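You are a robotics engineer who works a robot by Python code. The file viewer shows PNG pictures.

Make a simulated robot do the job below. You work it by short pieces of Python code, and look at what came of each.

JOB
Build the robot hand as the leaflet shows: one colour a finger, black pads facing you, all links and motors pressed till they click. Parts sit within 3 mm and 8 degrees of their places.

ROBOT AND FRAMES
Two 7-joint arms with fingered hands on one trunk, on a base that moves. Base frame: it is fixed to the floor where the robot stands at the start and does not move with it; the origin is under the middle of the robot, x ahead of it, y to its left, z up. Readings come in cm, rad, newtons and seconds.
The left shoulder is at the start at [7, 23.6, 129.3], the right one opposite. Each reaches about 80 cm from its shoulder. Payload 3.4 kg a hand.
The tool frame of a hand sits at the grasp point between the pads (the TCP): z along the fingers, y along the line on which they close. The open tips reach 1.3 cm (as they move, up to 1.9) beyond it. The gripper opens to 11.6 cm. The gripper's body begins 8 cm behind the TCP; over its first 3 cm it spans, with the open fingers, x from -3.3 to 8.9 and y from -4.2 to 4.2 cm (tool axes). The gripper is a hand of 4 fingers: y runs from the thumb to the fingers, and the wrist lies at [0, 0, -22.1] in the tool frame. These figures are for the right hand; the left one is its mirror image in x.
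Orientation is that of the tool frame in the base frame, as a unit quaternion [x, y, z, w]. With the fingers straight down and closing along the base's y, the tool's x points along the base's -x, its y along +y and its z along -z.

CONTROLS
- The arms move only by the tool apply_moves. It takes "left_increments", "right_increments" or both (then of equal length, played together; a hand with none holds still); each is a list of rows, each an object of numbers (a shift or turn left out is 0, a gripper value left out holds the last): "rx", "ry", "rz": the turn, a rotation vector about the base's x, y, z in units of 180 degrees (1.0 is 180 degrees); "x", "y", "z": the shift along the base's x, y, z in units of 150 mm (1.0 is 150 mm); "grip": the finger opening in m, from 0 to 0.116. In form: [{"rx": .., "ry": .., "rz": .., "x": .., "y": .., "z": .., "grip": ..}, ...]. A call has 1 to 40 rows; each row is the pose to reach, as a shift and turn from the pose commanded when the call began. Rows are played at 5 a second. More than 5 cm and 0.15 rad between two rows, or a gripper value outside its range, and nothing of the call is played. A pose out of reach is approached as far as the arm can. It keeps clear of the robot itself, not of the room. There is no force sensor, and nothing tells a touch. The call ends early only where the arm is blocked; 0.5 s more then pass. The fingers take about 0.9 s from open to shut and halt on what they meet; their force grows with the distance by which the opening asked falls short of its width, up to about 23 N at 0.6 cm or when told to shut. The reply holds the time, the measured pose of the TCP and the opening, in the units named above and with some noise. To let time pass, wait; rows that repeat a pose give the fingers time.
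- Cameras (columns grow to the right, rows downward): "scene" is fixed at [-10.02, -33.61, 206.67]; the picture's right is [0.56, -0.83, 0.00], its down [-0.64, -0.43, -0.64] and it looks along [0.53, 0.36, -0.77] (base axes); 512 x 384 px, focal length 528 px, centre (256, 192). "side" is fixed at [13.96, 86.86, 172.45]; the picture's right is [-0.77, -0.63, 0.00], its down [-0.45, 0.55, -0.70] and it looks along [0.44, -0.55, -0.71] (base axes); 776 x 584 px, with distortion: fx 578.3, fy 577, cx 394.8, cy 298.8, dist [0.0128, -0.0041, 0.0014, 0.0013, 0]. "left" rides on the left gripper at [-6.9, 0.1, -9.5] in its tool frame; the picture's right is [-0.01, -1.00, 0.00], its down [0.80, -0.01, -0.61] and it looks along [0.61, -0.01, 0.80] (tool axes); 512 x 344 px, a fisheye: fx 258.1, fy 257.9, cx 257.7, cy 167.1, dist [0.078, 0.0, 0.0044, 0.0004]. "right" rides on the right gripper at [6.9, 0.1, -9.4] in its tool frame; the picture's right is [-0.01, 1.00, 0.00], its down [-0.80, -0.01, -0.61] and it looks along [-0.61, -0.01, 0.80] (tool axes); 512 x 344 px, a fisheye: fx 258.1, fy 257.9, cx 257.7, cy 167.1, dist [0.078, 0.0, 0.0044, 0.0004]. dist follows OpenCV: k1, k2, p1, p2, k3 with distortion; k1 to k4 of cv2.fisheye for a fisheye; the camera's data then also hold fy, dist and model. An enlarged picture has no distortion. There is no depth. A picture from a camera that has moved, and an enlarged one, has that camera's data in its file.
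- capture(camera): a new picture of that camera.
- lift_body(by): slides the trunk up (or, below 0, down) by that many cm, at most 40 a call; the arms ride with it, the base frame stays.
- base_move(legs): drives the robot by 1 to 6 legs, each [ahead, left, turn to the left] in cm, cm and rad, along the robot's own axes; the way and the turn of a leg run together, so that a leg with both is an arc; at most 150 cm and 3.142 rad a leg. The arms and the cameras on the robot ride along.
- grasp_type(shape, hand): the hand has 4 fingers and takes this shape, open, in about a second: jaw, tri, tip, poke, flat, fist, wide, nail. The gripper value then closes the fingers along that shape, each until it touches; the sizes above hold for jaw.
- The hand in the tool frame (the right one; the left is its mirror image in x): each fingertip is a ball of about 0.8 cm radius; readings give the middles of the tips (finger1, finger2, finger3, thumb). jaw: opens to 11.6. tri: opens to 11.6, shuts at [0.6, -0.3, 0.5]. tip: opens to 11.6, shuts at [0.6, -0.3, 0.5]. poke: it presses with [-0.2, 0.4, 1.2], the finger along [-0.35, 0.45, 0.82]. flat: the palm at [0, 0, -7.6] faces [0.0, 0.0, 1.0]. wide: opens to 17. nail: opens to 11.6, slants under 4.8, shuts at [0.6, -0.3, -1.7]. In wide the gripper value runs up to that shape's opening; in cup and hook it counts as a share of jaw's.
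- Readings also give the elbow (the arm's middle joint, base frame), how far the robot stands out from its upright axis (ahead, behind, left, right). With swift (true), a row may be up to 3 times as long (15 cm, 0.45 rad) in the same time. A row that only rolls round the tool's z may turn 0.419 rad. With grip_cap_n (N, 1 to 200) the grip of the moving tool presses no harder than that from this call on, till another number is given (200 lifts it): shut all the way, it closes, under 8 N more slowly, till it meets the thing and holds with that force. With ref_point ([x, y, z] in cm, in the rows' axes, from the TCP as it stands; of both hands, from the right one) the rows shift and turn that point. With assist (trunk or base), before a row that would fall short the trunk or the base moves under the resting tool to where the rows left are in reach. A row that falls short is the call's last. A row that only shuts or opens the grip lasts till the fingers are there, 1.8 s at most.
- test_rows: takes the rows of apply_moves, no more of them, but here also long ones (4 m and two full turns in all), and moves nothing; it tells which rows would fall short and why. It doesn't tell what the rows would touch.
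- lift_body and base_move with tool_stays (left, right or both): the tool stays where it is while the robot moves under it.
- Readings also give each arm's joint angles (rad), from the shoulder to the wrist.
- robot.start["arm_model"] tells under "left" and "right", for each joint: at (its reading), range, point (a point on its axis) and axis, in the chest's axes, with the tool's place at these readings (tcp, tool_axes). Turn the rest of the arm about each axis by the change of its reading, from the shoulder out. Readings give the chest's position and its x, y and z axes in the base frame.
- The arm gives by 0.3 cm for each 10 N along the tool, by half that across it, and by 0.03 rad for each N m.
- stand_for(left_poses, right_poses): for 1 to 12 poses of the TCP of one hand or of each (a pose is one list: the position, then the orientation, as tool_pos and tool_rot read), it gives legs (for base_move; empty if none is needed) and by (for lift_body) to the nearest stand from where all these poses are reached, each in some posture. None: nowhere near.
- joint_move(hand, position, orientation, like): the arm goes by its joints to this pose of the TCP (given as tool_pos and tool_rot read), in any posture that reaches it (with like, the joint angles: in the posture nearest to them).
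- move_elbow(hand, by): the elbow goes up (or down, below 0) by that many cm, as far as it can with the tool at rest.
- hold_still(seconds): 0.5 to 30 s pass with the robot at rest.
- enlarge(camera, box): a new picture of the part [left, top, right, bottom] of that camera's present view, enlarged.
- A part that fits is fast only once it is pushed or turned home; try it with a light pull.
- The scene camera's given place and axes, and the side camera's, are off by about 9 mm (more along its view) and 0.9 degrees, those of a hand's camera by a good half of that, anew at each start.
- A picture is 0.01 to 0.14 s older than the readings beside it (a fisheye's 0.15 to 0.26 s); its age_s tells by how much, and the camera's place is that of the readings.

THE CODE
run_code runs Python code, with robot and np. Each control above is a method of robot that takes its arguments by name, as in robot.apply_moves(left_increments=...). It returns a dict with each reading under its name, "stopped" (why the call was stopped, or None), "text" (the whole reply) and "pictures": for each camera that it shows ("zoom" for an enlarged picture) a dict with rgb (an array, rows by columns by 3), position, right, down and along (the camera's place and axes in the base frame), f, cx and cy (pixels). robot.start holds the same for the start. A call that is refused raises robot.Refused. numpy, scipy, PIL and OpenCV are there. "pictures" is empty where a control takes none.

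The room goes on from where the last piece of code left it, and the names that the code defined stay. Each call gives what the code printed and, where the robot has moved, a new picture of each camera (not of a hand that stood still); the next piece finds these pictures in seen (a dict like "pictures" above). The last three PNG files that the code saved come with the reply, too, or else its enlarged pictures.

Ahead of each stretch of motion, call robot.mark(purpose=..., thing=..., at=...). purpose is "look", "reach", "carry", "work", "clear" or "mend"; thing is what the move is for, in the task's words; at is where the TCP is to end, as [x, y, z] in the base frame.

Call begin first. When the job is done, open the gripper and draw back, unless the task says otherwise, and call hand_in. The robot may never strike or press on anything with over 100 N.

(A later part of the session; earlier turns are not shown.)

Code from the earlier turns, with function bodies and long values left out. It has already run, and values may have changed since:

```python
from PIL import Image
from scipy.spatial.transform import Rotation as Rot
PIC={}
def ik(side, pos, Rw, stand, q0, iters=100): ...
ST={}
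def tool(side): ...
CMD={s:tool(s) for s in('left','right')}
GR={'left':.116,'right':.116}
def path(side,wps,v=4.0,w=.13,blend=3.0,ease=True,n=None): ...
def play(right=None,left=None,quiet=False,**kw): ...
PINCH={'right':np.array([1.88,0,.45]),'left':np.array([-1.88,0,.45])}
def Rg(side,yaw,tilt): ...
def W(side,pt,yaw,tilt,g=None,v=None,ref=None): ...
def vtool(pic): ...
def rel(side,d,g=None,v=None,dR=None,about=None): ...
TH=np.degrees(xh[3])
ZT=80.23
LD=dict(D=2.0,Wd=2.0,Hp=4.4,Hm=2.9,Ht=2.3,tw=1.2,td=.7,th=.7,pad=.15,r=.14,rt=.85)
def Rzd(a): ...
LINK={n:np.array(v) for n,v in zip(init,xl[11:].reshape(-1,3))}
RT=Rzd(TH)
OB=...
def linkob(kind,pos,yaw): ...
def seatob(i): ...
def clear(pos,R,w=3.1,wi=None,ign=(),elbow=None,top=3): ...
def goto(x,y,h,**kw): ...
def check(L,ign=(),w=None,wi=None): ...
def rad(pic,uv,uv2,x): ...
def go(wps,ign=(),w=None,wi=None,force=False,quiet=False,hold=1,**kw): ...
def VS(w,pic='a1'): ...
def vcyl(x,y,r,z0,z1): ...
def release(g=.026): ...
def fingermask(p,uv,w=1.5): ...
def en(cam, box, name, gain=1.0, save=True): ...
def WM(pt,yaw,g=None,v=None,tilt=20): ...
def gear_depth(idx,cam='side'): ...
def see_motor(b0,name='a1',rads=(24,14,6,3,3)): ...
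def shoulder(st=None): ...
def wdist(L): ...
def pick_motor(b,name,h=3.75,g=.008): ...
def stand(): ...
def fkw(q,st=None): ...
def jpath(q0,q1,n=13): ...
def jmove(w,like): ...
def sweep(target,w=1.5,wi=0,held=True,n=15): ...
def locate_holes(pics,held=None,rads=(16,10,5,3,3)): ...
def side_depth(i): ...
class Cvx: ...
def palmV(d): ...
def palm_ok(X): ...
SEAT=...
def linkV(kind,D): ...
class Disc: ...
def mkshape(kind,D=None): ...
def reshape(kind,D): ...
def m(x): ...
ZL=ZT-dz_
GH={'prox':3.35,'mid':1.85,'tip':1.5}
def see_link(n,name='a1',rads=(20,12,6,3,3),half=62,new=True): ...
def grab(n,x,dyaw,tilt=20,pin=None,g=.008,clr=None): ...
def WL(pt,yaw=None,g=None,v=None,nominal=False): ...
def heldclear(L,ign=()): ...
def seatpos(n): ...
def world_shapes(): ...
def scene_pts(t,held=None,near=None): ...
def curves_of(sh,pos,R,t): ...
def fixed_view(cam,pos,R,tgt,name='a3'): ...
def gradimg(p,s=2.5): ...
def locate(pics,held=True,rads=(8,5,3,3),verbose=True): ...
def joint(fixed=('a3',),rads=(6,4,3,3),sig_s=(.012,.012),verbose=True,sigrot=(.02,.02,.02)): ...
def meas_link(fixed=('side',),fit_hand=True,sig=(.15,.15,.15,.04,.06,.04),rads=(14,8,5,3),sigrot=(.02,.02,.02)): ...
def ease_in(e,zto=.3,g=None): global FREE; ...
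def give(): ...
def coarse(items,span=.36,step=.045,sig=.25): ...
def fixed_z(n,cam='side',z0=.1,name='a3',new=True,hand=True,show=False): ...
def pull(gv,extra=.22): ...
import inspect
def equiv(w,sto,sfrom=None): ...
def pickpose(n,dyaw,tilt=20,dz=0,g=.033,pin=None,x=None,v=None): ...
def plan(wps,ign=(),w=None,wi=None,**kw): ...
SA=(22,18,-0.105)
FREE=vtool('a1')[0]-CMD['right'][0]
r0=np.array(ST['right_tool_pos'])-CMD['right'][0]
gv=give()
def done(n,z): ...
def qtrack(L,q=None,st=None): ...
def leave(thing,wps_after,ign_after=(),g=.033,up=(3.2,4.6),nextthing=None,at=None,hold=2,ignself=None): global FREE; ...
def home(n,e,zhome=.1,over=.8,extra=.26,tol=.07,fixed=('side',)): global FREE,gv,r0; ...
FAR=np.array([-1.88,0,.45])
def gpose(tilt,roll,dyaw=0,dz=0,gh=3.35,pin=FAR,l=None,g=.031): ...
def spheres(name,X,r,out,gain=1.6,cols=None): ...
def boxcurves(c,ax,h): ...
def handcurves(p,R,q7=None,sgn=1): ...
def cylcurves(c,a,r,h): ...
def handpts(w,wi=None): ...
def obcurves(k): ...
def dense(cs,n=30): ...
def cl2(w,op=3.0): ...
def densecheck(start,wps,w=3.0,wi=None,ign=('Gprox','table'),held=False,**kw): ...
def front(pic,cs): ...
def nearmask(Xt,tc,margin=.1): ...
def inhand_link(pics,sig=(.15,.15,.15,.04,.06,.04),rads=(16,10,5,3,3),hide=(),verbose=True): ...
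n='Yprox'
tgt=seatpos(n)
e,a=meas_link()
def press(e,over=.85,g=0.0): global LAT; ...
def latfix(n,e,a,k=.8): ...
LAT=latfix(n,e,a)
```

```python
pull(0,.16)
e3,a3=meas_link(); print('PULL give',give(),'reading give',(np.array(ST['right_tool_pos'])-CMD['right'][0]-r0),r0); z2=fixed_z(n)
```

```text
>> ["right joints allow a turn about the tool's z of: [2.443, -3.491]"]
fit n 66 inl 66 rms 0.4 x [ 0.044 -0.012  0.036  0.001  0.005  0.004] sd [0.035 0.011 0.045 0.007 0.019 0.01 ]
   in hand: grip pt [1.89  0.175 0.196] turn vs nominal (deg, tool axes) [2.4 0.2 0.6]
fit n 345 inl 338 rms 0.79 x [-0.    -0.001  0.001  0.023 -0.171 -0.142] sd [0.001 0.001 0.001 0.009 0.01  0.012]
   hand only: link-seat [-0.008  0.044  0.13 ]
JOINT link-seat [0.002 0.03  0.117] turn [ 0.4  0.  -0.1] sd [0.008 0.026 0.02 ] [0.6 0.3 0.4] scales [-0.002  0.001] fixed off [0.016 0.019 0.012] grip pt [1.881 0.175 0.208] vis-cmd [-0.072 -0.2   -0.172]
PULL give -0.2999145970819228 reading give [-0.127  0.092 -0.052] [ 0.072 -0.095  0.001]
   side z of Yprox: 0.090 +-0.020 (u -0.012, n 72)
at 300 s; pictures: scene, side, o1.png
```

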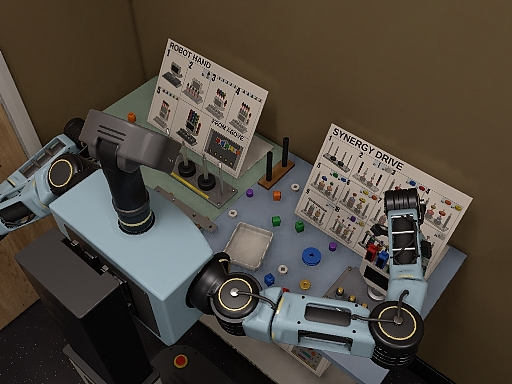

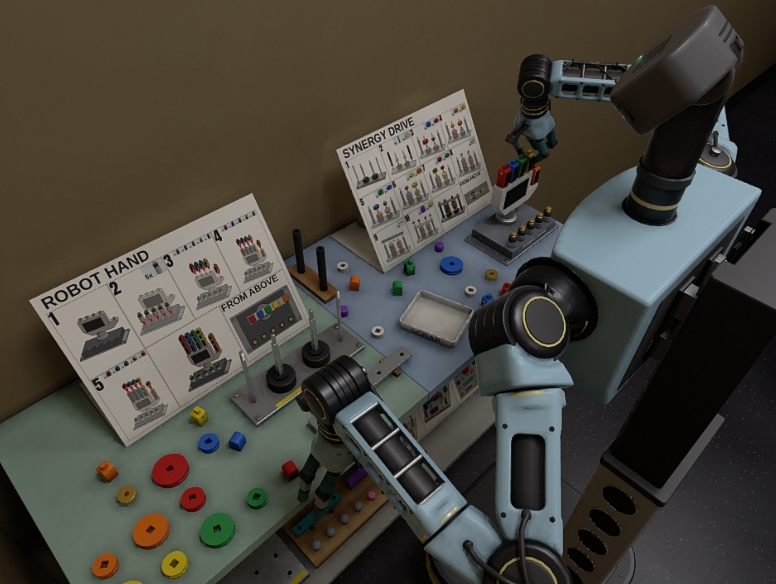

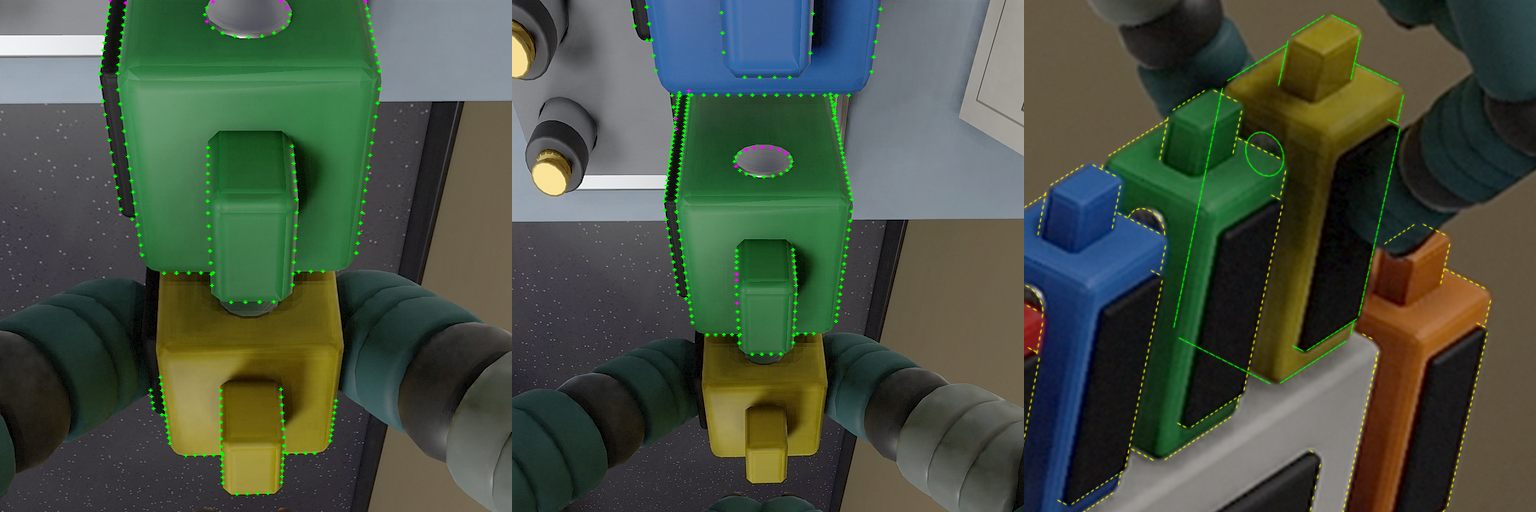

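```python
done('Yprox',.09)
def home(n,e,zhome=.1,over=.8,extra=.23,tol=.07,fixed=('side',)):
    global FREE,r0,gv
    f2=vtool('a1')[0]-CMD['right'][0]; FREE=np.r_[f2[:2],min(f2[2],FREE[2]+.03)]; z0=fixed_z(n,z0=e[2]); r0=np.array(ST['right_tool_pos'])-CMD['right'][0]
    jam=f2[2]-FREE[2]
    press([0,0,e[2]-zhome+.1-jam],over=over)
    e2,a2=meas_link(fixed); gv=give(); gr=(np.array(ST['right_tool_pos'])-CMD['right'][0]-r0)[2]+jam
    print('PRESS give',gv,'reading give',gr,'jam',jam); z1=fixed_z(n,z0=zhome)
    if abs(z1-zhome)>tol or gv<.55 or abs(gv-gr)>.25: print('NOT HOME?'); return None
    pull(.7*gv+.3*gr,extra)
    e3,a3=meas_link(fixed); print('PULL give',give(),'reading give',(np.array(ST['right_tool_pos'])-CMD['right'][0]-r0)[2]+jam); z2=fixed_z(n,z0=zhome)
    print('z',z0,z1,z2,'joint z',e2[2],e3[2]); return z2
def placepose(n,dyaw,tilt=20,pin=None,dz=0,gh=None):
    c=seatpos(n)+RT@[-.07,0,(gh or GH[n[1:]])+dz]; return W('right',c,TH+dyaw,tilt,ref=pin)
for n_ in ('Omid','Gmid','Bmid','Rmid','Ymid'):
    for dy in(-90,90):
        for pin,pn_ in((None,'near'),(FAR,'far')):
            out=[]
            for t in (0,10,20,30):
                w=pickpose(n_,dy,t,pin=pin); c=min(clear(w[0],w[1],3.2,ign=[n_],top=1)[0],clear(w[0],w[1],*((1.8,0) if pin is None else (0,1.8)),ign=[n_],top=1)[0]); out.append('t%d %.1f %s/%s'%(t,*c))
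            print(n_,'L' if dy<0 else 'R',pn_,'yaw %.0f'%(LINK[n_][2]+dy),' | '.join(out))
```

```text
Omid L near yaw 96 t0 0.7 disc6/near | t10 0.7 disc6/near | t20 0.7 disc6/near | t30 0.7 disc6/near
Omid L far yaw 96 t0 0.2 leafH/near | t10 -0.5 leafH/near | t20 -1.2 leafH/near | t30 -1.4 leafH/near
Omid R near yaw 276 t0 0.2 leafH/idle | t10 0.3 leafH/idle | t20 0.6 disc6/near | t30 0.6 disc6/near
Omid R far yaw 276 t0 0.7 disc6/idle | t10 0.3 table/near | t20 -0.3 table/near | t30 -0.9 table/near
Gmid L near yaw -213 t0 0.1 Gtip/idle | t10 0.3 Gtip/idle | t20 -0.6 leafS/cam | t30 -1.1 leafS/cam
Gmid L far yaw -213 t0 -0.9 leafS/near | t10 -1.2 leafS/near | t20 -1.4 leafS/near | t30 -2.4 leafS/wrist
Gmid R near yaw -33 t0 -0.9 leafS/idle | t10 -0.6 leafS/idle | t20 -0.1 leafS/idle | t30 0.4 leafS/idle
Gmid R far yaw -33 t0 0.1 Gtip/near | t10 -0.3 Gtip/near | t20 -0.8 Gtip/near | t30 -1.3 Gtip/near
Bmid L near yaw 69 t0 -0.5 tray/idle | t10 -0.4 tray/idle | t20 -0.1 tray/idle | t30 0.5 tray/idle
Bmid L far yaw 69 t0 -0.2 Rmid/near | t10 -0.2 Rmid/near | t20 -0.3 table/near | t30 -0.9 table/near
Bmid R near yaw 249 t0 -0.2 Rmid/idle | t10 -0.1 Rmid/idle | t20 0.3 Rmid/idle | t30 0.8 disc8/near
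Bmid R far yaw 249 t0 -0.5 tray/near | t10 -0.6 tray/near | t20 -0.8 tray/near | t30 -0.9 table/near
Rmid L near yaw 16 t0 -0.0 Bmid/idle | t10 0.1 Bmid/idle | t20 0.4 Bmid/idle | t30 0.7 Bmid/idle
Rmid L far yaw 16 t0 0.9 table/idle | t10 0.3 table/near | t20 -0.3 table/near | t30 -0.9 table/near
Rmid R near yaw 196 t0 0.9 table/near | t10 0.9 table/near | t20 0.8 Bmid/near | t30 0.3 Bmid/near
Rmid R far yaw 196 t0 -0.0 Bmid/near | t10 -0.2 disc9/near | t20 -0.5 disc9/near | t30 -0.9 table/near
Ymid L near yaw 9 t0 -0.2 leafH/idle | t10 0.1 leafH/idle | t20 0.6 leafH/idle | t30 0.9 table/near
Ymid L far yaw 9 t0 -0.5 disc0/near | t10 -1.1 disc0/near | t20 -1.2 disc0/near | t30 -1.4 disc0/near
Ymid R near yaw 189 t0 -0.5 disc0/idle | t10 0.2 disc0/idle | t20 -0.7 leafH/cam | t30 -0.8 leafH/cam
Ymid R far yaw 189 t0 -0.2 leafH/near | t10 -1.1 leafH/cam | t20 -1.3 leafH/cam | t30 -3.0 leafH/wrist
at 300 s; pictures: none, as the robot has not moved
```

```python
GH['mid']=2.0
def survey(order,tilts=(15,20,25,30,35),op=3.1):
    sv=dict(OB); qL=np.array(ST['right_joint angles']); qR=np.array([1.656,1.36,-1.618,1.691,1.717,-1.489,-2.663])
    for n_,dy in order:
        print(n_,'L' if dy<0 else 'R')
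        for t in tilts:
            w=pickpose(n_,dy,t); c=min(clear(w[0],w[1],op,ign=[n_],top=1)[0],clear(w[0],w[1],1.8,0,ign=[n_],top=1)[0])
            cu=min(clear(w[0]+[0,0,dz],w[1],op,ign=[n_],top=1)[0] for dz in(2,4,7,10,14))
            w=placepose(n_,dy,t); c2=min(clear(w[0],w[1],op,top=1)[0],clear(w[0],w[1],1.8,0,top=1)[0])
            q,er,el=ik('right',w[0],w[1],(*SA,120.5),qL if dy<0 else qR)
            print('   t%d pick %.1f %s/%s up %.1f %s/%s | seat %.1f %s/%s'%(t,*c,*cu,*c2),q.round(2),round(er,2))
        OB[n_]=linkob(n_[1:],seatpos(n_),TH)
    OB.clear(); OB.update(sv)
survey([('Omid',-90),('Gmid',90),('Bmid',90),('Rmid',90),('Ymid',-90)])
```

```text
Omid L
   t15 pick 0.8 disc6/near up 2.2 disc6/near | seat 0.9 Oprox/near [ 1.7   1.24 -1.78  1.64  1.36 -1.58  0.4 ] 0.01
   t20 pick 0.8 disc6/near up 2.2 disc6/near | seat 0.9 Oprox/near [ 1.7   1.22 -1.8   1.68  1.29 -1.62  0.46] 0.0
   t25 pick 0.8 disc6/near up 2.2 disc6/near | seat 0.9 Oprox/near [ 1.7   1.19 -1.82  1.71  1.22 -1.66  0.51] 0.0
   t30 pick 0.8 disc6/near up 2.0 leafH/near | seat 0.9 Oprox/near [ 1.7   1.16 -1.84  1.73  1.16 -1.7   0.56] 0.0
   t35 pick 0.8 disc6/near up 1.6 leafH/near | seat 0.2 Bprox/cam [ 1.7   1.12 -1.87  1.75  1.1  -1.74  0.61] 0.01
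Gmid R
   t15 pick -0.3 leafS/idle up 0.7 leafS/idle | seat 0.9 Gprox/near [ 1.68  1.25 -1.59  1.62  1.85 -1.56 -2.77] 0.0
   t20 pick -0.1 leafS/idle up 0.9 leafS/idle | seat 0.9 Gprox/near [ 1.66  1.27 -1.58  1.58  1.93 -1.54 -2.83] 0.01
   t25 pick 0.2 leafS/idle up 1.2 leafS/idle | seat 0.9 Gprox/near [ 1.64  1.28 -1.58  1.54  2.01 -1.53 -2.89] 0.0
   t30 pick 0.5 leafS/idle up 1.4 leafS/idle | seat 0.9 Gprox/near [ 1.62  1.29 -1.58  1.49  2.09 -1.52 -2.95] 0.0
   t35 pick 0.7 leafS/idle up 1.7 leafS/idle | seat 0.9 Gprox/near [ 1.47  1.3  -1.42  1.44  2.14 -1.54 -2.98] 0.36
Bmid R
   t15 pick 0.1 Rmid/idle up 1.6 Rmid/idle | seat 0.9 Bprox/near [ 1.67  1.22 -1.59  1.68  1.85 -1.53 -2.68] 0.01
   t20 pick 0.4 Rmid/idle up 1.8 Rmid/idle | seat 0.9 Bprox/near [ 1.66  1.24 -1.58  1.65  1.93 -1.51 -2.74] 0.01
   t25 pick 0.7 Rmid/idle up 2.1 Rmid/idle | seat 0.9 Bprox/near [ 1.64  1.26 -1.58  1.61  2.01 -1.49 -2.8 ] 0.02
   t30 pick 1.0 disc8/near up 2.4 Rmid/idle | seat 0.9 Bprox/near [ 1.62  1.28 -1.57  1.57  2.09 -1.47 -2.87] 0.0
   t35 pick 1.0 disc8/near up 2.4 disc8/near | seat 0.9 Bprox/near [ 1.6   1.29 -1.57  1.53  2.17 -1.46 -2.94] 0.0
Rmid R
   t15 pick 1.1 table/near up 3.1 table/near | seat 0.9 Rprox/near [ 1.67  1.17 -1.58  1.73  1.85 -1.51 -2.59] 0.02
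   t20 pick 1.1 table/near up 3.1 table/near | seat 0.9 Rprox/near [ 1.66  1.2  -1.58  1.7   1.92 -1.48 -2.65] 0.01
   t25 pick 1.1 table/near up 3.1 table/near | seat 0.9 Rprox/near [ 1.64  1.23 -1.57  1.67  2.   -1.45 -2.72] 0.0
   t30 pick 1.1 table/near up 3.1 table/near | seat 0.9 Rprox/near [ 1.62  1.25 -1.57  1.64  2.08 -1.43 -2.79] 0.0
   t35 pick 1.1 table/near up 3.1 table/near | seat 0.9 Rprox/near [ 1.59  1.27 -1.57  1.6   2.16 -1.41 -2.86] 0.0
Ymid L
   t15 pick 0.4 leafH/idle up 1.4 leafH/idle | seat 0.9 Yprox/near [ 1.79  1.19 -1.72  1.71  1.43 -1.74  0.49] 0.0
   t20 pick 0.7 leafH/idle up 1.6 leafH/idle | seat 0.9 Yprox/near [ 1.79  1.16 -1.74  1.74  1.36 -1.77  0.53] 0.0
   t25 pick 0.9 leafH/idle up 1.9 leafH/idle | seat 0.9 Yprox/near [ 1.79  1.12 -1.76  1.76  1.3  -1.81  0.57] 0.0
   t30 pick 1.1 table/near up 2.2 leafH/idle | seat 0.9 Yprox/near [ 1.79  1.09 -1.78  1.78  1.25 -1.86  0.62] 0.01
   t35 pick 1.1 table/near up 2.5 leafH/idle | seat 0.9 Yprox/near [ 1.79  1.05 -1.8   1.79  1.19 -1.9   0.65] 0.0
at 300 s; pictures: none, as the robot has not moved
```

```python
survey([('Omid',-90),('Rmid',-90)],tilts=(20,25,30))
svOB=dict(OB); OB['Rmid']=linkob('mid',seatpos('Rmid'),TH); OB['Omid']=linkob('mid',seatpos('Omid'),TH)
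survey([('Bmid',-90),('Gmid',-90)],tilts=(8,12,15,25,30,35))
OB.clear(); OB.update(svOB)
def ppose(n,dyaw,tilt,roll=0,gh=None,pin=None,l=None,dz=0,g=.031,z=None):
    l=LINK[n] if l is None else l; pin=PINCH['right'] if pin is None else pin
    c=np.array([l[0],l[1],ZL if z is None else z])+Rzd(l[2])@[-.07,0,gh or GH[n[1:]]]
    R=Rg('right',l[2]+dyaw,tilt)@Rot.from_rotvec([np.radians(roll),0,0]).as_matrix()
    return (c+[0,0,dz]-R@pin,R,g,None)
res=[]
for t in range(4,22,2):
    for dy in (-8,-4,0,4,8):
        for ro in(-4,0,4):
            w=ppose('Gmid',-90+dy,t,ro); c=sorted(clear(w[0],w[1],3.1,ign=['Gmid'],top=3)+clear(w[0],w[1],1.8,0,ign=['Gmid'],top=3))[:4]; res.append((c[0][0],t,dy,ro,c))
res.sort(key=lambda r:-r[0])
for r in res[:4]+[r for r in res if r[2]==0 and r[3]==0][:2]: print(r)
w=ppose('Gmid',-90,12); 
for st in ((22,18,-.105),(22,24,-.105),(22,24,0.1),(22,30,0.)): print(st,ik('right',w[0],w[1],(*st,120.5),np.array([1.5,1.1,-1.9,2.1,1.6,-1.44,2.5])))
```

```text
Omid L
   t20 pick 0.8 disc6/near up 2.2 disc6/near | seat 0.9 Oprox/near [ 1.7   1.22 -1.8   1.68  1.29 -1.62  0.46] 0.0
   t25 pick 0.8 disc6/near up 2.2 disc6/near | seat 0.9 Oprox/near [ 1.7   1.19 -1.82  1.71  1.22 -1.66  0.51] 0.0
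   t30 pick 0.8 disc6/near up 2.0 leafH/near | seat 0.9 Oprox/near [ 1.7   1.16 -1.84  1.73  1.16 -1.7   0.56] 0.0
Rmid L
   t20 pick 0.5 Bmid/idle up 1.9 Bmid/idle | seat 0.9 Rprox/near [ 1.77  0.97 -1.71  1.8   1.44 -1.82  0.78] 0.0
   t25 pick 0.6 Bmid/idle up 2.1 Bmid/idle | seat 0.9 Rprox/near [ 1.77  0.92 -1.73  1.8   1.39 -1.87  0.82] 0.0
   t30 pick 0.8 Bmid/idle up 2.3 Bmid/idle | seat 0.9 Rprox/near [ 1.77  0.87 -1.75  1.8   1.35 -1.92  0.85] 0.0
Bmid L
   t8 pick -0.4 tray/idle up 1.1 tray/idle | seat 0.9 Bprox/near [ 1.77  1.13 -1.69  1.75  1.55 -1.7   0.6 ] 0.01
   t12 pick -0.4 tray/idle up 1.3 tray/idle | seat 0.9 Bprox/near [ 1.77  1.1  -1.7   1.76  1.5  -1.73  0.63] 0.0
   t15 pick -0.3 tray/idle up 1.5 tray/idle | seat 0.9 Bprox/near [ 1.77  1.08 -1.71  1.77  1.47 -1.76  0.66] 0.0
   t25 pick 0.3 tray/idle up 2.2 tray/idle | seat 0.9 Bprox/near [ 1.78  0.99 -1.74  1.8   1.36 -1.85  0.74] 0.0
   t30 pick 0.6 tray/idle up 2.4 disc8/near | seat 0.9 Bprox/near [ 1.77  0.95 -1.76  1.8   1.32 -1.9   0.78] 0.0
   t35 pick 1.0 tray/idle up 2.4 disc8/near | seat 0.9 Bprox/near [ 1.77  0.9  -1.79  1.8   1.27 -1.95  0.81] 0.0
Gmid L
   t8 pick 0.3 Gtip/idle up 1.3 Gtip/idle | seat 0.9 Gprox/near [ 1.77  1.18 -1.69  1.71  1.53 -1.69  0.51] 0.01
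   t12 pick 0.5 Gtip/idle up 1.5 Gtip/idle | seat 0.9 Gprox/near [ 1.78  1.16 -1.71  1.73  1.48 -1.72  0.55] 0.0
   t15 pick -0.1 leafS/cam up 0.9 leafS/cam | seat 0.9 Gprox/near [ 1.78  1.14 -1.72  1.75  1.45 -1.75  0.57] 0.0
   t25 pick -0.7 leafS/cam up -0.7 leafS/cam | seat 0.9 Gprox/near [ 1.78  1.06 -1.75  1.78  1.33 -1.84  0.66] 0.01
   t30 pick -1.2 leafS/cam up -0.7 leafS/cam | seat 0.9 Gprox/near [ 1.78  1.02 -1.77  1.79  1.28 -1.88  0.7 ] 0.0
   t35 pick -1.2 leafS/cam up -1.2 leafS/cam | seat 0.9 Gprox/near [ 1.78  0.98 -1.79  1.8   1.23 -1.93  0.73] 0.0
(0.68, 10, 8, 4, [(0.68, 'Gtip', 'idle'), (0.89, 'leafS', 'cam'), (0.89, 'leafS', 'cam'), (0.93, 'table', 'near')])
(0.67, 16, -8, 4, [(0.67, 'Gtip', 'idle'), (0.71, 'leafS', 'cam'), (0.71, 'leafS', 'cam'), (0.93, 'table', 'near')])
(0.63, 8, 8, 4, [(0.63, 'Gtip', 'idle'), (0.93, 'table', 'near'), (0.97, 'table', 'near'), (1.32, 'leafS', 'cam')])
(0.63, 12, 4, 4, [(0.63, 'Gtip', 'idle'), (0.66, 'leafS', 'cam'), (0.66, 'leafS', 'cam'), (0.93, 'table', 'near')])
(0.48, 12, 0, 0, [(0.48, 'Gtip', 'idle'), (0.57, 'leafS', 'cam'), (0.57, 'leafS', 'cam'), (1.09, 'table', 'near')])
(0.4, 10, 0, 0, [(0.4, 'Gtip', 'idle'), (0.99, 'leafS', 'cam'), (0.99, 'leafS', 'cam'), (1.09, 'table', 'near')])
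(22, 18, -0.105) (array([ 1.357,  0.197, -1.776,  1.005,  1.731, -1.315,  2.821]), np.float64(0.011605231269766751), array([ 52.604, -11.578, 114.18 ]))
(22, 24, -0.105) (array([ 1.372,  0.351, -1.787,  1.088,  1.738, -1.311,  2.746]), np.float64(0.0017419680211731724), array([ 51.536,  -9.681, 114.674]))
(22, 24, 0.1) (array([ 1.399,  0.734, -1.823,  1.414,  1.714, -1.238,  2.883]), np.float64(0.0005676456986349844), array([ 54.498, -12.854, 116.022]))
(22, 30, 0.0) (array([ 1.395,  0.681, -1.814,  1.286,  1.739, -1.278,  2.709]), np.float64(0.004154381934661631), array([ 51.438,  -8.705, 115.811]))
at 300 s; pictures: none, as the robot has not moved
```

```python
SO=(22,50,.75); n='Omid'
wp=pickpose(n,-90,20,g=.031); wv=pickpose(n,-90,20,dz=2.6,g=.031)
wpre=W('right',[67,70,100.5],70,20,.032); we=equiv(wpre,SO); print(we[0],clear(we[0],we[1],3.2))
sv=CMD['right']; CMD['right']=we[:2]; sweep(SO,3.3,3.3,held=False,n=40); CMD['right']=sv
p0,R0c=CMD['right']; wmid=(np.array([63.5,-17,105.3]),Rg('right',-60,20),.033)
GR['right']=.033; L=path('right',[(p0+[0,0,3.2],R0c,.033,2.5),(p0+[0,0,5.2],R0c,.033),wmid,we]); check(L,ign=['Yprox']); qt=qtrack(L); print(qt[-1]); GR['right']=0.
print(min(clear(a,b,3.3,top=1)[0] for a,b,g in L[1:]))
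sv=CMD['right']; CMD['right']=wpre[:2]; L2=path('right',[(wv[0]+[-1.5,0,4],wv[1],.031),wv,wp]); CMD['right']=sv
qt2=qtrack(L2,q=qt[-1][0],st=(*SO,120.5))
for (a,b,g),t in zip(L2,qt2): print(a,t,clear(a,b,3.1,elbow=t[2],ign=[n],top=2))
pl,Rl=tool('left'); e_=equiv((pl,Rl,0,0),ST['robot x, y, heading'],SO); print('left at SO',e_[0])
```

```text
[ 68.207  -1.186 101.566] [(8.96, 'Rprox', 'near'), (11.36, 'palm', 'near'), (11.4, 't1', 'near')]
sweep to [ 67.552  71.515 101.566] (3.4, 'shaft1', 'near') None
rows 19 clearance ((1.45, 'Gprox', 'near'), 0) | every row is in reach
(array([ 1.73,  0.96, -1.68,  2.06,  1.45, -1.27, -0.91]), np.float64(0.02), array([ 42., -28., 123.]))
(1.96, 'Yprox', 'near')
[ 68.648  72.506 100.424] (array([ 1.7 ,  0.93, -1.69,  1.99,  1.44, -1.23, -0.99]), np.float64(0.0), array([ 71.,  35., 123.])) [(13.28, 'pole2', 'near'), (16.79, 'shaft1', 'cam')]
[70.84  74.487 98.141] (array([ 1.64,  0.87, -1.71,  1.85,  1.46, -1.16, -1.17]), np.float64(0.0), array([ 71.,  37., 122.])) [(11.48, 'pole2', 'cam'), (14.65, 'disc1', 'near')]
[73.031 76.468 95.858] (array([ 1.59,  0.8 , -1.71,  1.68,  1.5 , -1.1 , -1.36]), np.float64(0.0), array([ 71.,  39., 121.])) [(10.67, 'pole2', 'cam'), (11.9, 'leafH', 'near')]
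[75.223 78.449 93.575] (array([ 1.53,  0.71, -1.71,  1.48,  1.56, -1.06, -1.58]), np.float64(0.01), array([ 71.,  41., 119.])) [(8.78, 'leafH', 'near'), (10.11, 'disc1', 'near')]
[77.415 80.431 91.292] (array([ 1.47,  0.61, -1.69,  1.25,  1.63, -1.04, -1.81]), np.float64(0.01), array([ 70.,  44., 118.])) [(5.97, 'leafH', 'near'), (7.9, 'disc6', 'near')]
[79.281 81.677 88.559] (array([ 1.41,  0.5 , -1.67,  1.02,  1.69, -1.03, -2.02]), np.float64(0.01), array([ 69.,  47., 116.])) [(4.16, 'leafH', 'near'), (5.18, 'disc6', 'near')]
[80.279 81.737 85.038] (array([ 1.34,  0.44, -1.66,  0.87,  1.71, -0.99, -2.12]), np.float64(0.01), array([ 68.,  48., 114.])) [(1.99, 'disc6', 'near'), (2.79, 'leafH', 'near')]
[80.361 81.737 83.186] (array([ 1.3 ,  0.4 , -1.66,  0.81,  1.72, -0.96, -2.16]), np.float64(0.0), array([ 67.,  49., 113.])) [(0.75, 'disc6', 'near'), (1.09, 'table', 'near')]
left at SO [ 8.409 94.07  90.67 ]
at 300 s; pictures: scene, side
```

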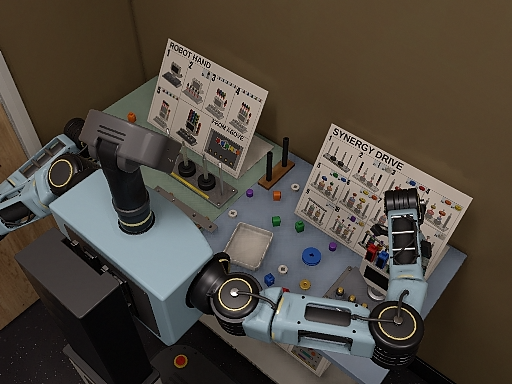

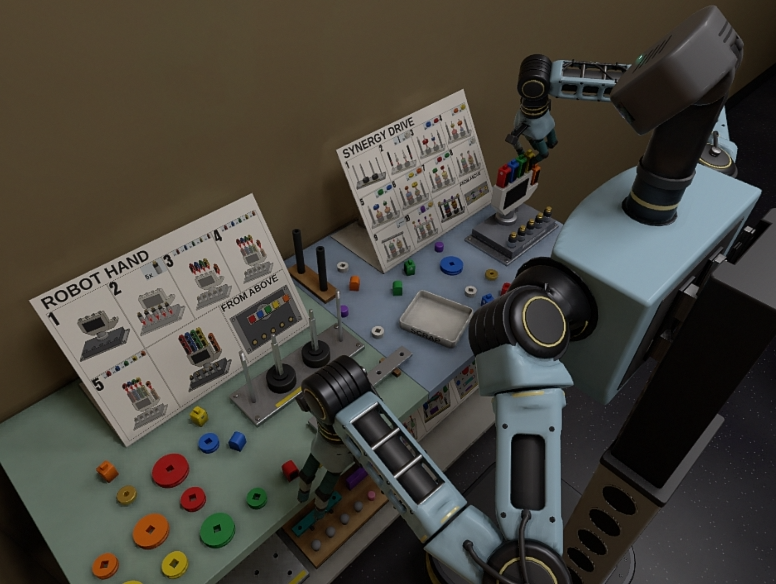

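```python
SO=(22.4,48,.79); we=equiv(wpre,SO); print(we[0],'left at SO',equiv((pl,Rl,0,0),ST['robot x, y, heading'],SO)[0])
qt2=qtrack(L2,q=qt[-1][0],st=(*SO,120.5)); print(qt2[-1]); assert qt2[-1][1]<.05 and qt2[-1][0][3]>.6
sv=CMD['right']; CMD['right']=we[:2]; ok=sweep(SO,3.3,3.3,held=False,n=40); CMD['right']=sv; assert ok
leave('yellow base link',[wmid,we],[],g=.033,up=(3.2,5.2),nextthing='orange middle link',at=wp[0],hold=0)
fixed_z('Yprox',hand=False)
goto(*SO)
go([(wv[0]+[-1.5,0,4],wv[1],.031),wv],ign=[n],hold=2)
x=see_link(n,half=50); print(x)
```

```text
[ 68.672  -1.448 101.566] left at SO [ 7.058 91.491 90.67 ]
(array([ 1.3 ,  0.4 , -1.66,  0.79,  1.72, -0.96, -2.14]), np.float64(0.0), array([ 68.,  48., 113.]))
sweep to [ 67.552  71.515 101.566] (3.4, 'shaft1', 'near') None
rows 19 clearance ((1.45, 'Gprox', 'near'), 0) | every row is in reach
own [0.48, 1.91, 3.0, 4.04, 4.53, 5.29]
arm (1.45, 'Gprox', 'near') q end [ 1.73  0.95 -1.68  2.04  1.44 -1.27 -0.88] max ik err 0.02
>> ["right joints allow a turn about the tool's z of: [2.443, -3.491]"]
>> ["right joints allow a turn about the tool's z of: [3.84, -2.094]"]
right pos [ 68.65  -1.64 101.65] err [-0.02 -0.19  0.08] roterr deg [ 0.1  -0.3  -0.12] w 3.16 
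   tips [[1.92, 2.53, 0.53], [-1.92, 2.37, 0.42], [-1.92, -2.39, 0.55], [1.75, -2.39, 0.52]] 
   q [1.742, 0.967, -1.691, 2.056, 1.442, -1.265, -0.876] elbow [42.29, -27.92, 123.0]
t 306.7 base [21.96, 18.79, -0.099] chest [22.09, 18.84, 120.23] stopped None
   side z of Yprox: 0.085 +-0.020 (u -0.016, n 97)
base [22.44, 47.91, 0.791] t 309.6 None right [67.78, 70.93, 101.56]
rows 9 clearance ((2.7, 'disc6', 'near'), 6) | every row is in reach
>> ["right joints allow a turn about the tool's z of: [5.061, -0.873]"]
right pos [80.47 81.7  85.89] err [ 0.11 -0.04  0.1 ] roterr deg [-0.27  0.08  0.27] w 3.01 
   tips [[1.88, 2.35, 0.52], [-1.85, 2.34, 0.36], [-1.92, -2.3, 0.56], [1.78, -2.28, 0.58]] 
   q [1.349, 0.443, -1.632, 0.86, 1.693, -1.016, -2.093] elbow [68.55, 47.81, 114.32]
t 311.5 base [22.44, 47.91, 0.791] chest [22.58, 47.87, 120.24] stopped None
fit n 178 inl 178 rms 0.63 x [ 80.581  80.203  80.121 186.696] sd [0.003 0.013 0.018 0.237]
[ 80.581  80.203  80.121 186.696]
at 311 s; pictures: scene, right, left, side, o1.png
```

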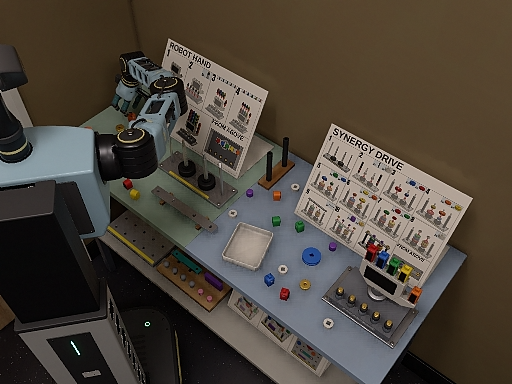

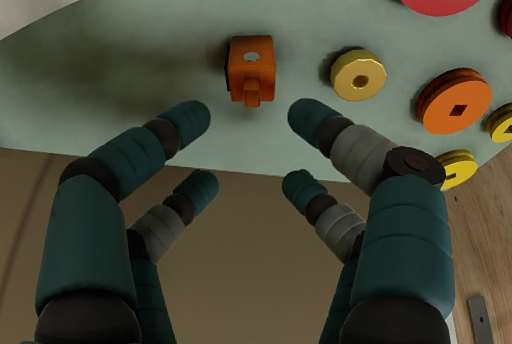

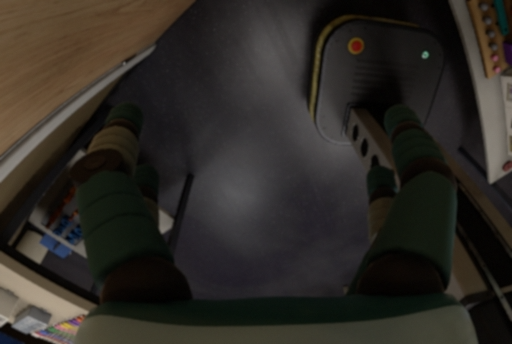

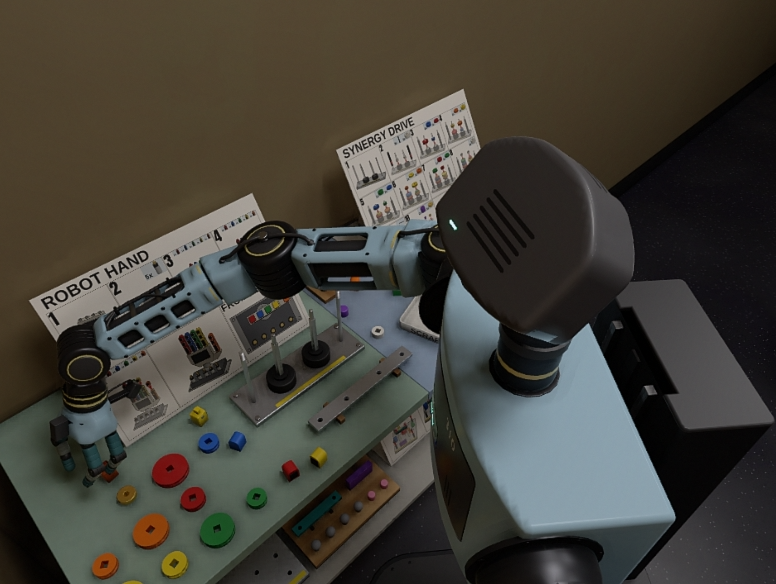

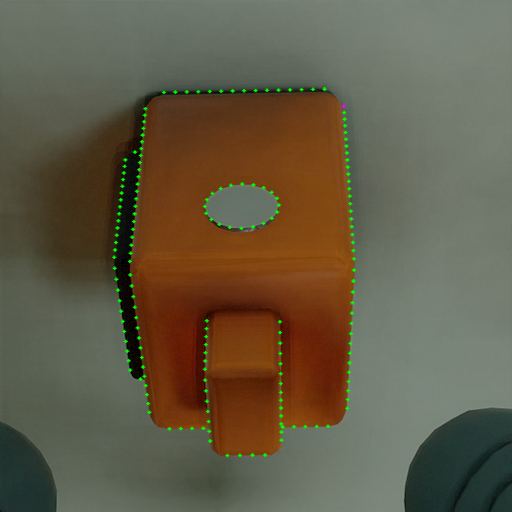

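```python
ok=grab(n,x,-90,20); assert ok
tgt=seatpos(n); robot.mark(purpose='carry',thing='orange middle link',at=[float(v) for v in WL(tgt,nominal=True)[0]])
p0,R0c=CMD['right']
go([(p0+[-.3,0,3.5],R0c,0.0,2.5),W('right',[67,69.5,101],55,20,0.)],w=1.8,wi=0,hold=0,quiet=True)
assert sweep(SA,1.8,0,n=40)
en('right',[185,25,325,175],'a1',save=False); inhand_link(['a1'])
goto(*SA)
wps=[WL(tgt+RT@[-7,14,7.5],yaw=TH+35,nominal=True),WL(tgt+RT@[-5.5,1.5,6.5],nominal=True),WL(tgt+RT@[-1.5,-.3,5],nominal=True),WL(tgt+RT@[0,-.1,3],nominal=True),WL(tgt+[0,0,1.5],nominal=True,v=2)]
oo=densecheck(CMD['right'],wps,w=1.8,wi=0,held=True,ign=['Oprox'])
for o in oo: print(o)
assert min(o[1][0] for o in oo)>.7 and min(o[2][0] for o in oo)>.6
go(wps,w=1.8,wi=0,hold=2)
e,a=meas_link()
```

```text
move [-0.104 -0.071 -2.709]
rows 2 clearance ((0.65, 'disc6', 'near'), 1) | every row is in reach
>> ["right joints allow a turn about the tool's z of: [5.236, -0.698]"]
>> ["right joints allow a turn about the tool's z of: [5.236, -0.698]"]
width 1.7 [[1.81, 1.74, 0.42], [-1.91, 0.64, 0.07], [-1.95, -0.54, 0.06], [1.91, -1.65, 0.44]]
rows 9 clearance ((1.66, 'disc6', 'near'), 0) | every row is in reach
>> ["right joints allow a turn about the tool's z of: [3.491, -2.443]"]
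sweep to [ 68.306  -3.203 102.066] (3.91, 'pole2', 'near') (2.7, 'pole2')
fit n 134 inl 132 rms 0.58 x [-0.109  0.191 -0.226  0.043 -0.005 -0.007] sd [0.013 0.005 0.026 0.005 0.007 0.006]
   in hand: grip pt [1.771 0.261 0.224] turn vs nominal (deg, tool axes) [ 2.5 -0.3 -0.4]
base [22.3, 17.85, -0.11] t 319.0 None right [68.73, -3.77, 101.91]
(array([ 68.2,  -4.5, 102.1]), (7.16, 'Rprox', 'near'), (10.43, 'Rprox'))
(array([ 67.1,  -6.1, 102.4]), (6.61, 'Rprox', 'near'), (9.01, 'Rprox'))
(array([ 66.1,  -7.6, 102.7]), (6.15, 'Rprox', 'idle'), (7.53, 'Rprox'))
(array([ 65. ,  -9.2, 103.1]), (5.51, 'Rprox', 'idle'), (6.2, 'Rprox'))
(array([ 64. , -10.7, 103.4]), (4.34, 'Rprox', 'idle'), (5.14, 'Rprox'))
(array([ 62.9, -12.3, 103.7]), (3.71, 'Rprox', 'idle'), (4.51, 'Rprox'))
(array([ 61.9, -13.9, 104.1]), (3.7, 'Rprox', 'idle'), (4.3, 'Rprox'))
(array([ 60.8, -15.4, 104.4]), (3.84, 'Rprox', 'idle'), (4.28, 'Rprox'))
(array([ 59.8, -17. , 104.7]), (4.48, 'Rprox', 'idle'), (4.82, 'Rprox'))
(array([ 59.5, -19.4, 104.6]), (4.71, 'Rprox', 'near'), (4.78, 'Bprox'))
(array([ 59.3, -22.1, 104.4]), (4.29, 'Bprox', 'near'), (4.46, 'Bprox'))
(array([ 59.2, -24.7, 104.2]), (3.87, 'Gprox', 'near'), (4.12, 'Gprox'))
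(array([ 59. , -27.4, 104. ]), (3.46, 'Yprox', 'near'), (3.8, 'Yprox'))
(array([ 59.5, -29.9, 103.6]), (2.85, 'Yprox', 'near'), (3.02, 'Yprox'))
(array([ 62.3, -31.7, 102.2]), (2.24, 'Yprox', 'near'), (2.07, 'Yprox'))
(array([ 64.1, -32. ,  99.8]), (2.04, 'Yprox', 'near'), (2.17, 'Yprox'))
(array([ 64.2, -31.9,  98.8]), (2.07, 'Yprox', 'near'), (1.91, 'palm'))
rows 19 clearance ((1.77, 'Oprox', 'near'), 16) | every row is in reach
>> ["right joints allow a turn about the tool's z of: [2.443, -3.491]"]
right pos [ 63.97 -31.96  98.93] err [-0.26 -0.07  0.15] roterr deg [-0.14  0.28  0.08] w 1.62 
   tips [[1.81, 1.65, 0.37], [-1.9, 0.56, 0.1], [-1.88, -0.42, -0.08], [1.85, -1.47, 0.46]] 
   q [1.709, 1.229, -1.766, 1.717, 1.293, -1.66, 0.463] elbow [35.55, -32.62, 121.82]
t 323.0 base [22.3, 17.85, -0.11] chest [22.4, 17.62, 120.78] stopped None
fit n 70 inl 70 rms 0.33 x [-0.003 -0.04  -0.026 -0.027  0.002 -0.004] sd [0.033 0.008 0.047 0.007 0.016 0.008]
   in hand: grip pt [1.768 0.221 0.198] turn vs nominal (deg, tool axes) [ 0.9 -0.2 -0.6]
fit n 264 inl 257 rms 0.71 x [-0.    -0.001 -0.     0.071 -0.187  0.014] sd [0.001 0.001 0.001 0.008 0.01  0.008]
   hand only: link-seat [-0.375 -0.183  1.599]
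JOINT link-seat [-0.366 -0.197  1.547] turn [-0.3  1.1  0.4] sd [0.008 0.023 0.018] [0.5 0.3 0.4] scales [ 0.001 -0.01 ] fixed off [0.011 0.006 0.018] grip pt [1.782 0.224 0.19 ] vis-cmd [-0.303 -0.18   0.021]
at 323 s; pictures: scene, right, left, side, o1.png
```

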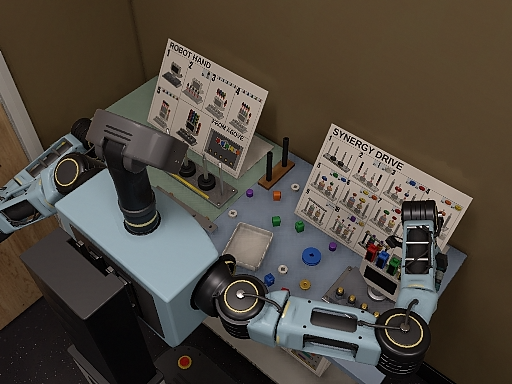

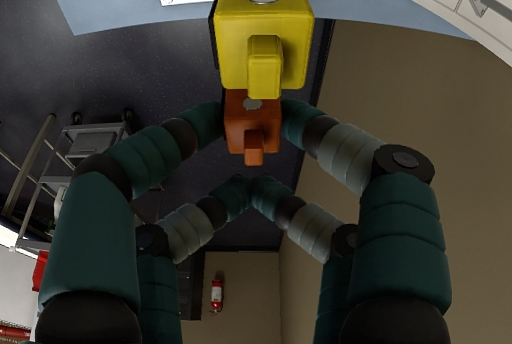

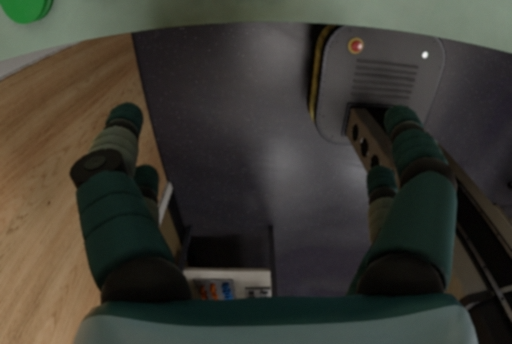

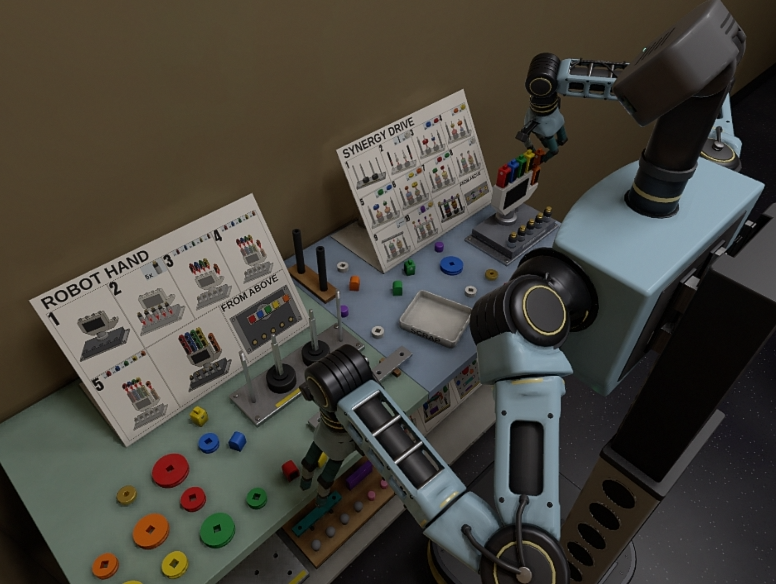

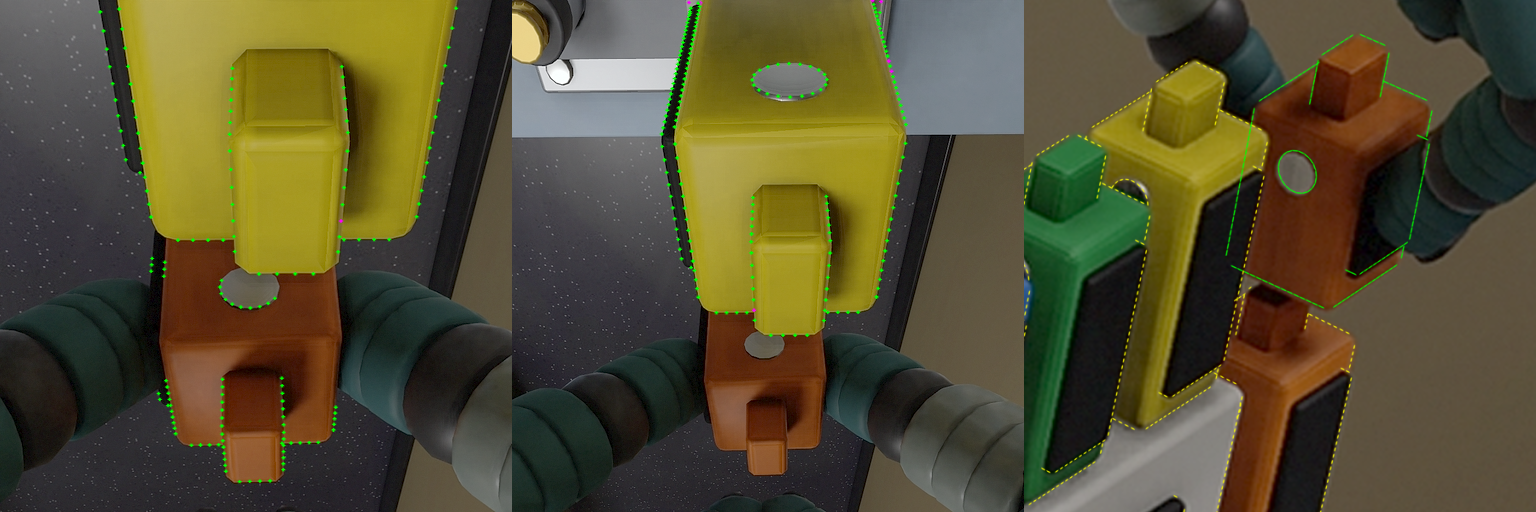

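```python
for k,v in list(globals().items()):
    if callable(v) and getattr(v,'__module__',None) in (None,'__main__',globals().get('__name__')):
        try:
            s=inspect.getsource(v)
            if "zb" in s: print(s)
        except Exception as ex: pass
print(ZT,ZL)
Image.fromarray((255*(PIC['tipB']['rgb']/255.)**(1/1.6)).astype(np.uint8)).save('o2.png')
```

```text
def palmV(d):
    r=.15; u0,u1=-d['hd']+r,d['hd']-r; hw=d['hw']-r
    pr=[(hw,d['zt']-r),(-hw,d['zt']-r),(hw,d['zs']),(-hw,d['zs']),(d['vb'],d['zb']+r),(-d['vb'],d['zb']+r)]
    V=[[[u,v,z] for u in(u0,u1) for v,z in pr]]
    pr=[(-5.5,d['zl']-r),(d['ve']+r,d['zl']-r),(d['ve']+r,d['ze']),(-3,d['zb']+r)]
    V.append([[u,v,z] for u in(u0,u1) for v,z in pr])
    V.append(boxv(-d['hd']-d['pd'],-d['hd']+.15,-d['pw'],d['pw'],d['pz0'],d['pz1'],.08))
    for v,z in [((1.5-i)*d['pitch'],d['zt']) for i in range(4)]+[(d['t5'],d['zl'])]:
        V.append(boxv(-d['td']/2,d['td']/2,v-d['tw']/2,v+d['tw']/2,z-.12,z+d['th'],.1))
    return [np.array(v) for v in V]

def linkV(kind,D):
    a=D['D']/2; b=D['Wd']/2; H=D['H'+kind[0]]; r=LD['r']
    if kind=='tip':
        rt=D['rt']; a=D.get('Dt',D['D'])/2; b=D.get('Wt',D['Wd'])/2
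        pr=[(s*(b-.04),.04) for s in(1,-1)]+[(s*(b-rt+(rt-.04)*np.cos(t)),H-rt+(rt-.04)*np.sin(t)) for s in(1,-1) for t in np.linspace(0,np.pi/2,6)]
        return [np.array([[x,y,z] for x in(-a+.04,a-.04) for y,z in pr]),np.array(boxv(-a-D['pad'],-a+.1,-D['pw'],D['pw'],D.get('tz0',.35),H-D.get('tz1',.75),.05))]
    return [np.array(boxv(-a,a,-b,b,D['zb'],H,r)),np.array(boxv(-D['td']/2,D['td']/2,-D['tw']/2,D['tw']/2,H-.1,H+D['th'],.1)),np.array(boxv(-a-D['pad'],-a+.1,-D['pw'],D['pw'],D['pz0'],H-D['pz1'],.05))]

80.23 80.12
at 323 s; pictures: o2.png
```

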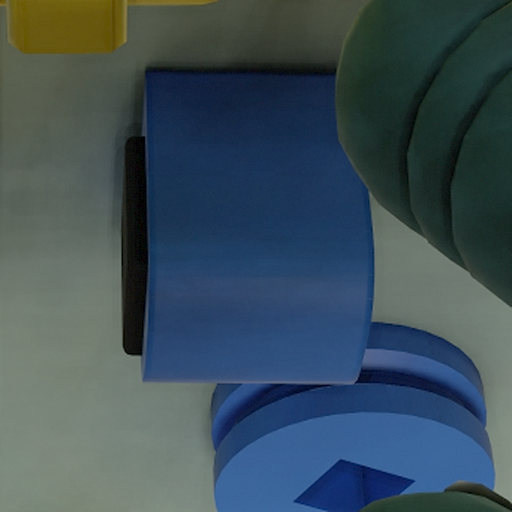

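```python
def seatpos(n):
    c,kind=n[0],n[1:]; hp=LD['Hp']-LD['zb']; return SEAT[c]+[0,0,{'prox':0,'mid':hp,'tip':hp+LD['Hm']}[kind]]
tgt=seatpos(n)
def press(e,over=.85,g=0.0):
    global LAT
    p,R=CMD['right']; d=RT@LAT; LAT=np.zeros(3); z=R[:,2]
    cf=.015*np.array([0,0,-1.])+.015*z*(-z[2]); lat=np.r_[cf[:2]/-cf[2],0]*over*.7   # the arm gives more along the tool
    dz=-e[2]-over; L=[(p+d+[0,0,dz*f]+lat*max(0,(-dz*f-e[2])/over),R,g) for f in (.2,.6,1,1)]; play(right=L,quiet=True)
    global PLAT; PLAT=lat
PLAT=np.zeros(3)
def pull(gv,extra=.22):
    global PLAT
    L=path('right',[rel('right',np.array([0,0,gv+extra])-PLAT)],n=3,ease=False); PLAT=np.zeros(3); play(right=L+L[-1:],quiet=True)
robot.mark(purpose='work',thing='orange middle link',at=[float(v) for v in WL(tgt)[0]])
go([VS(WL(tgt+RT@[-.04,-.05,1.18]))],n=2,hold=2,w=1.8,wi=0,quiet=True)
e,a=meas_link()
```

```text
rows 4 clearance ((1.62, 'Oprox', 'near'), 1) | every row is in reach
>> ["right joints allow a turn about the tool's z of: [2.443, -3.491]"]
fit n 60 inl 60 rms 0.36 x [-0.014 -0.002  0.005  0.     0.005 -0.002] sd [0.04  0.011 0.054 0.008 0.019 0.01 ]
   in hand: grip pt [1.769 0.222 0.195] turn vs nominal (deg, tool axes) [ 0.8  0.  -0.8]
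fit n 298 inl 289 rms 0.76 x [ 0.    -0.002  0.    -0.099 -0.076 -0.057] sd [0.001 0.001 0.001 0.007 0.008 0.008]
   hand only: link-seat [0.063 0.01  1.21 ]
JOINT link-seat [ 0.068 -0.012  1.18 ] turn [-0.4 -0.2 -0.1] sd [0.009 0.028 0.021] [0.8 0.4 0.5] scales [ 0.002 -0.002] fixed off [0.013 0.011 0.012] grip pt [1.771 0.222 0.213] vis-cmd [-0.2   -0.117  0.041]
at 324 s; pictures: scene, right, side, o1.png
```

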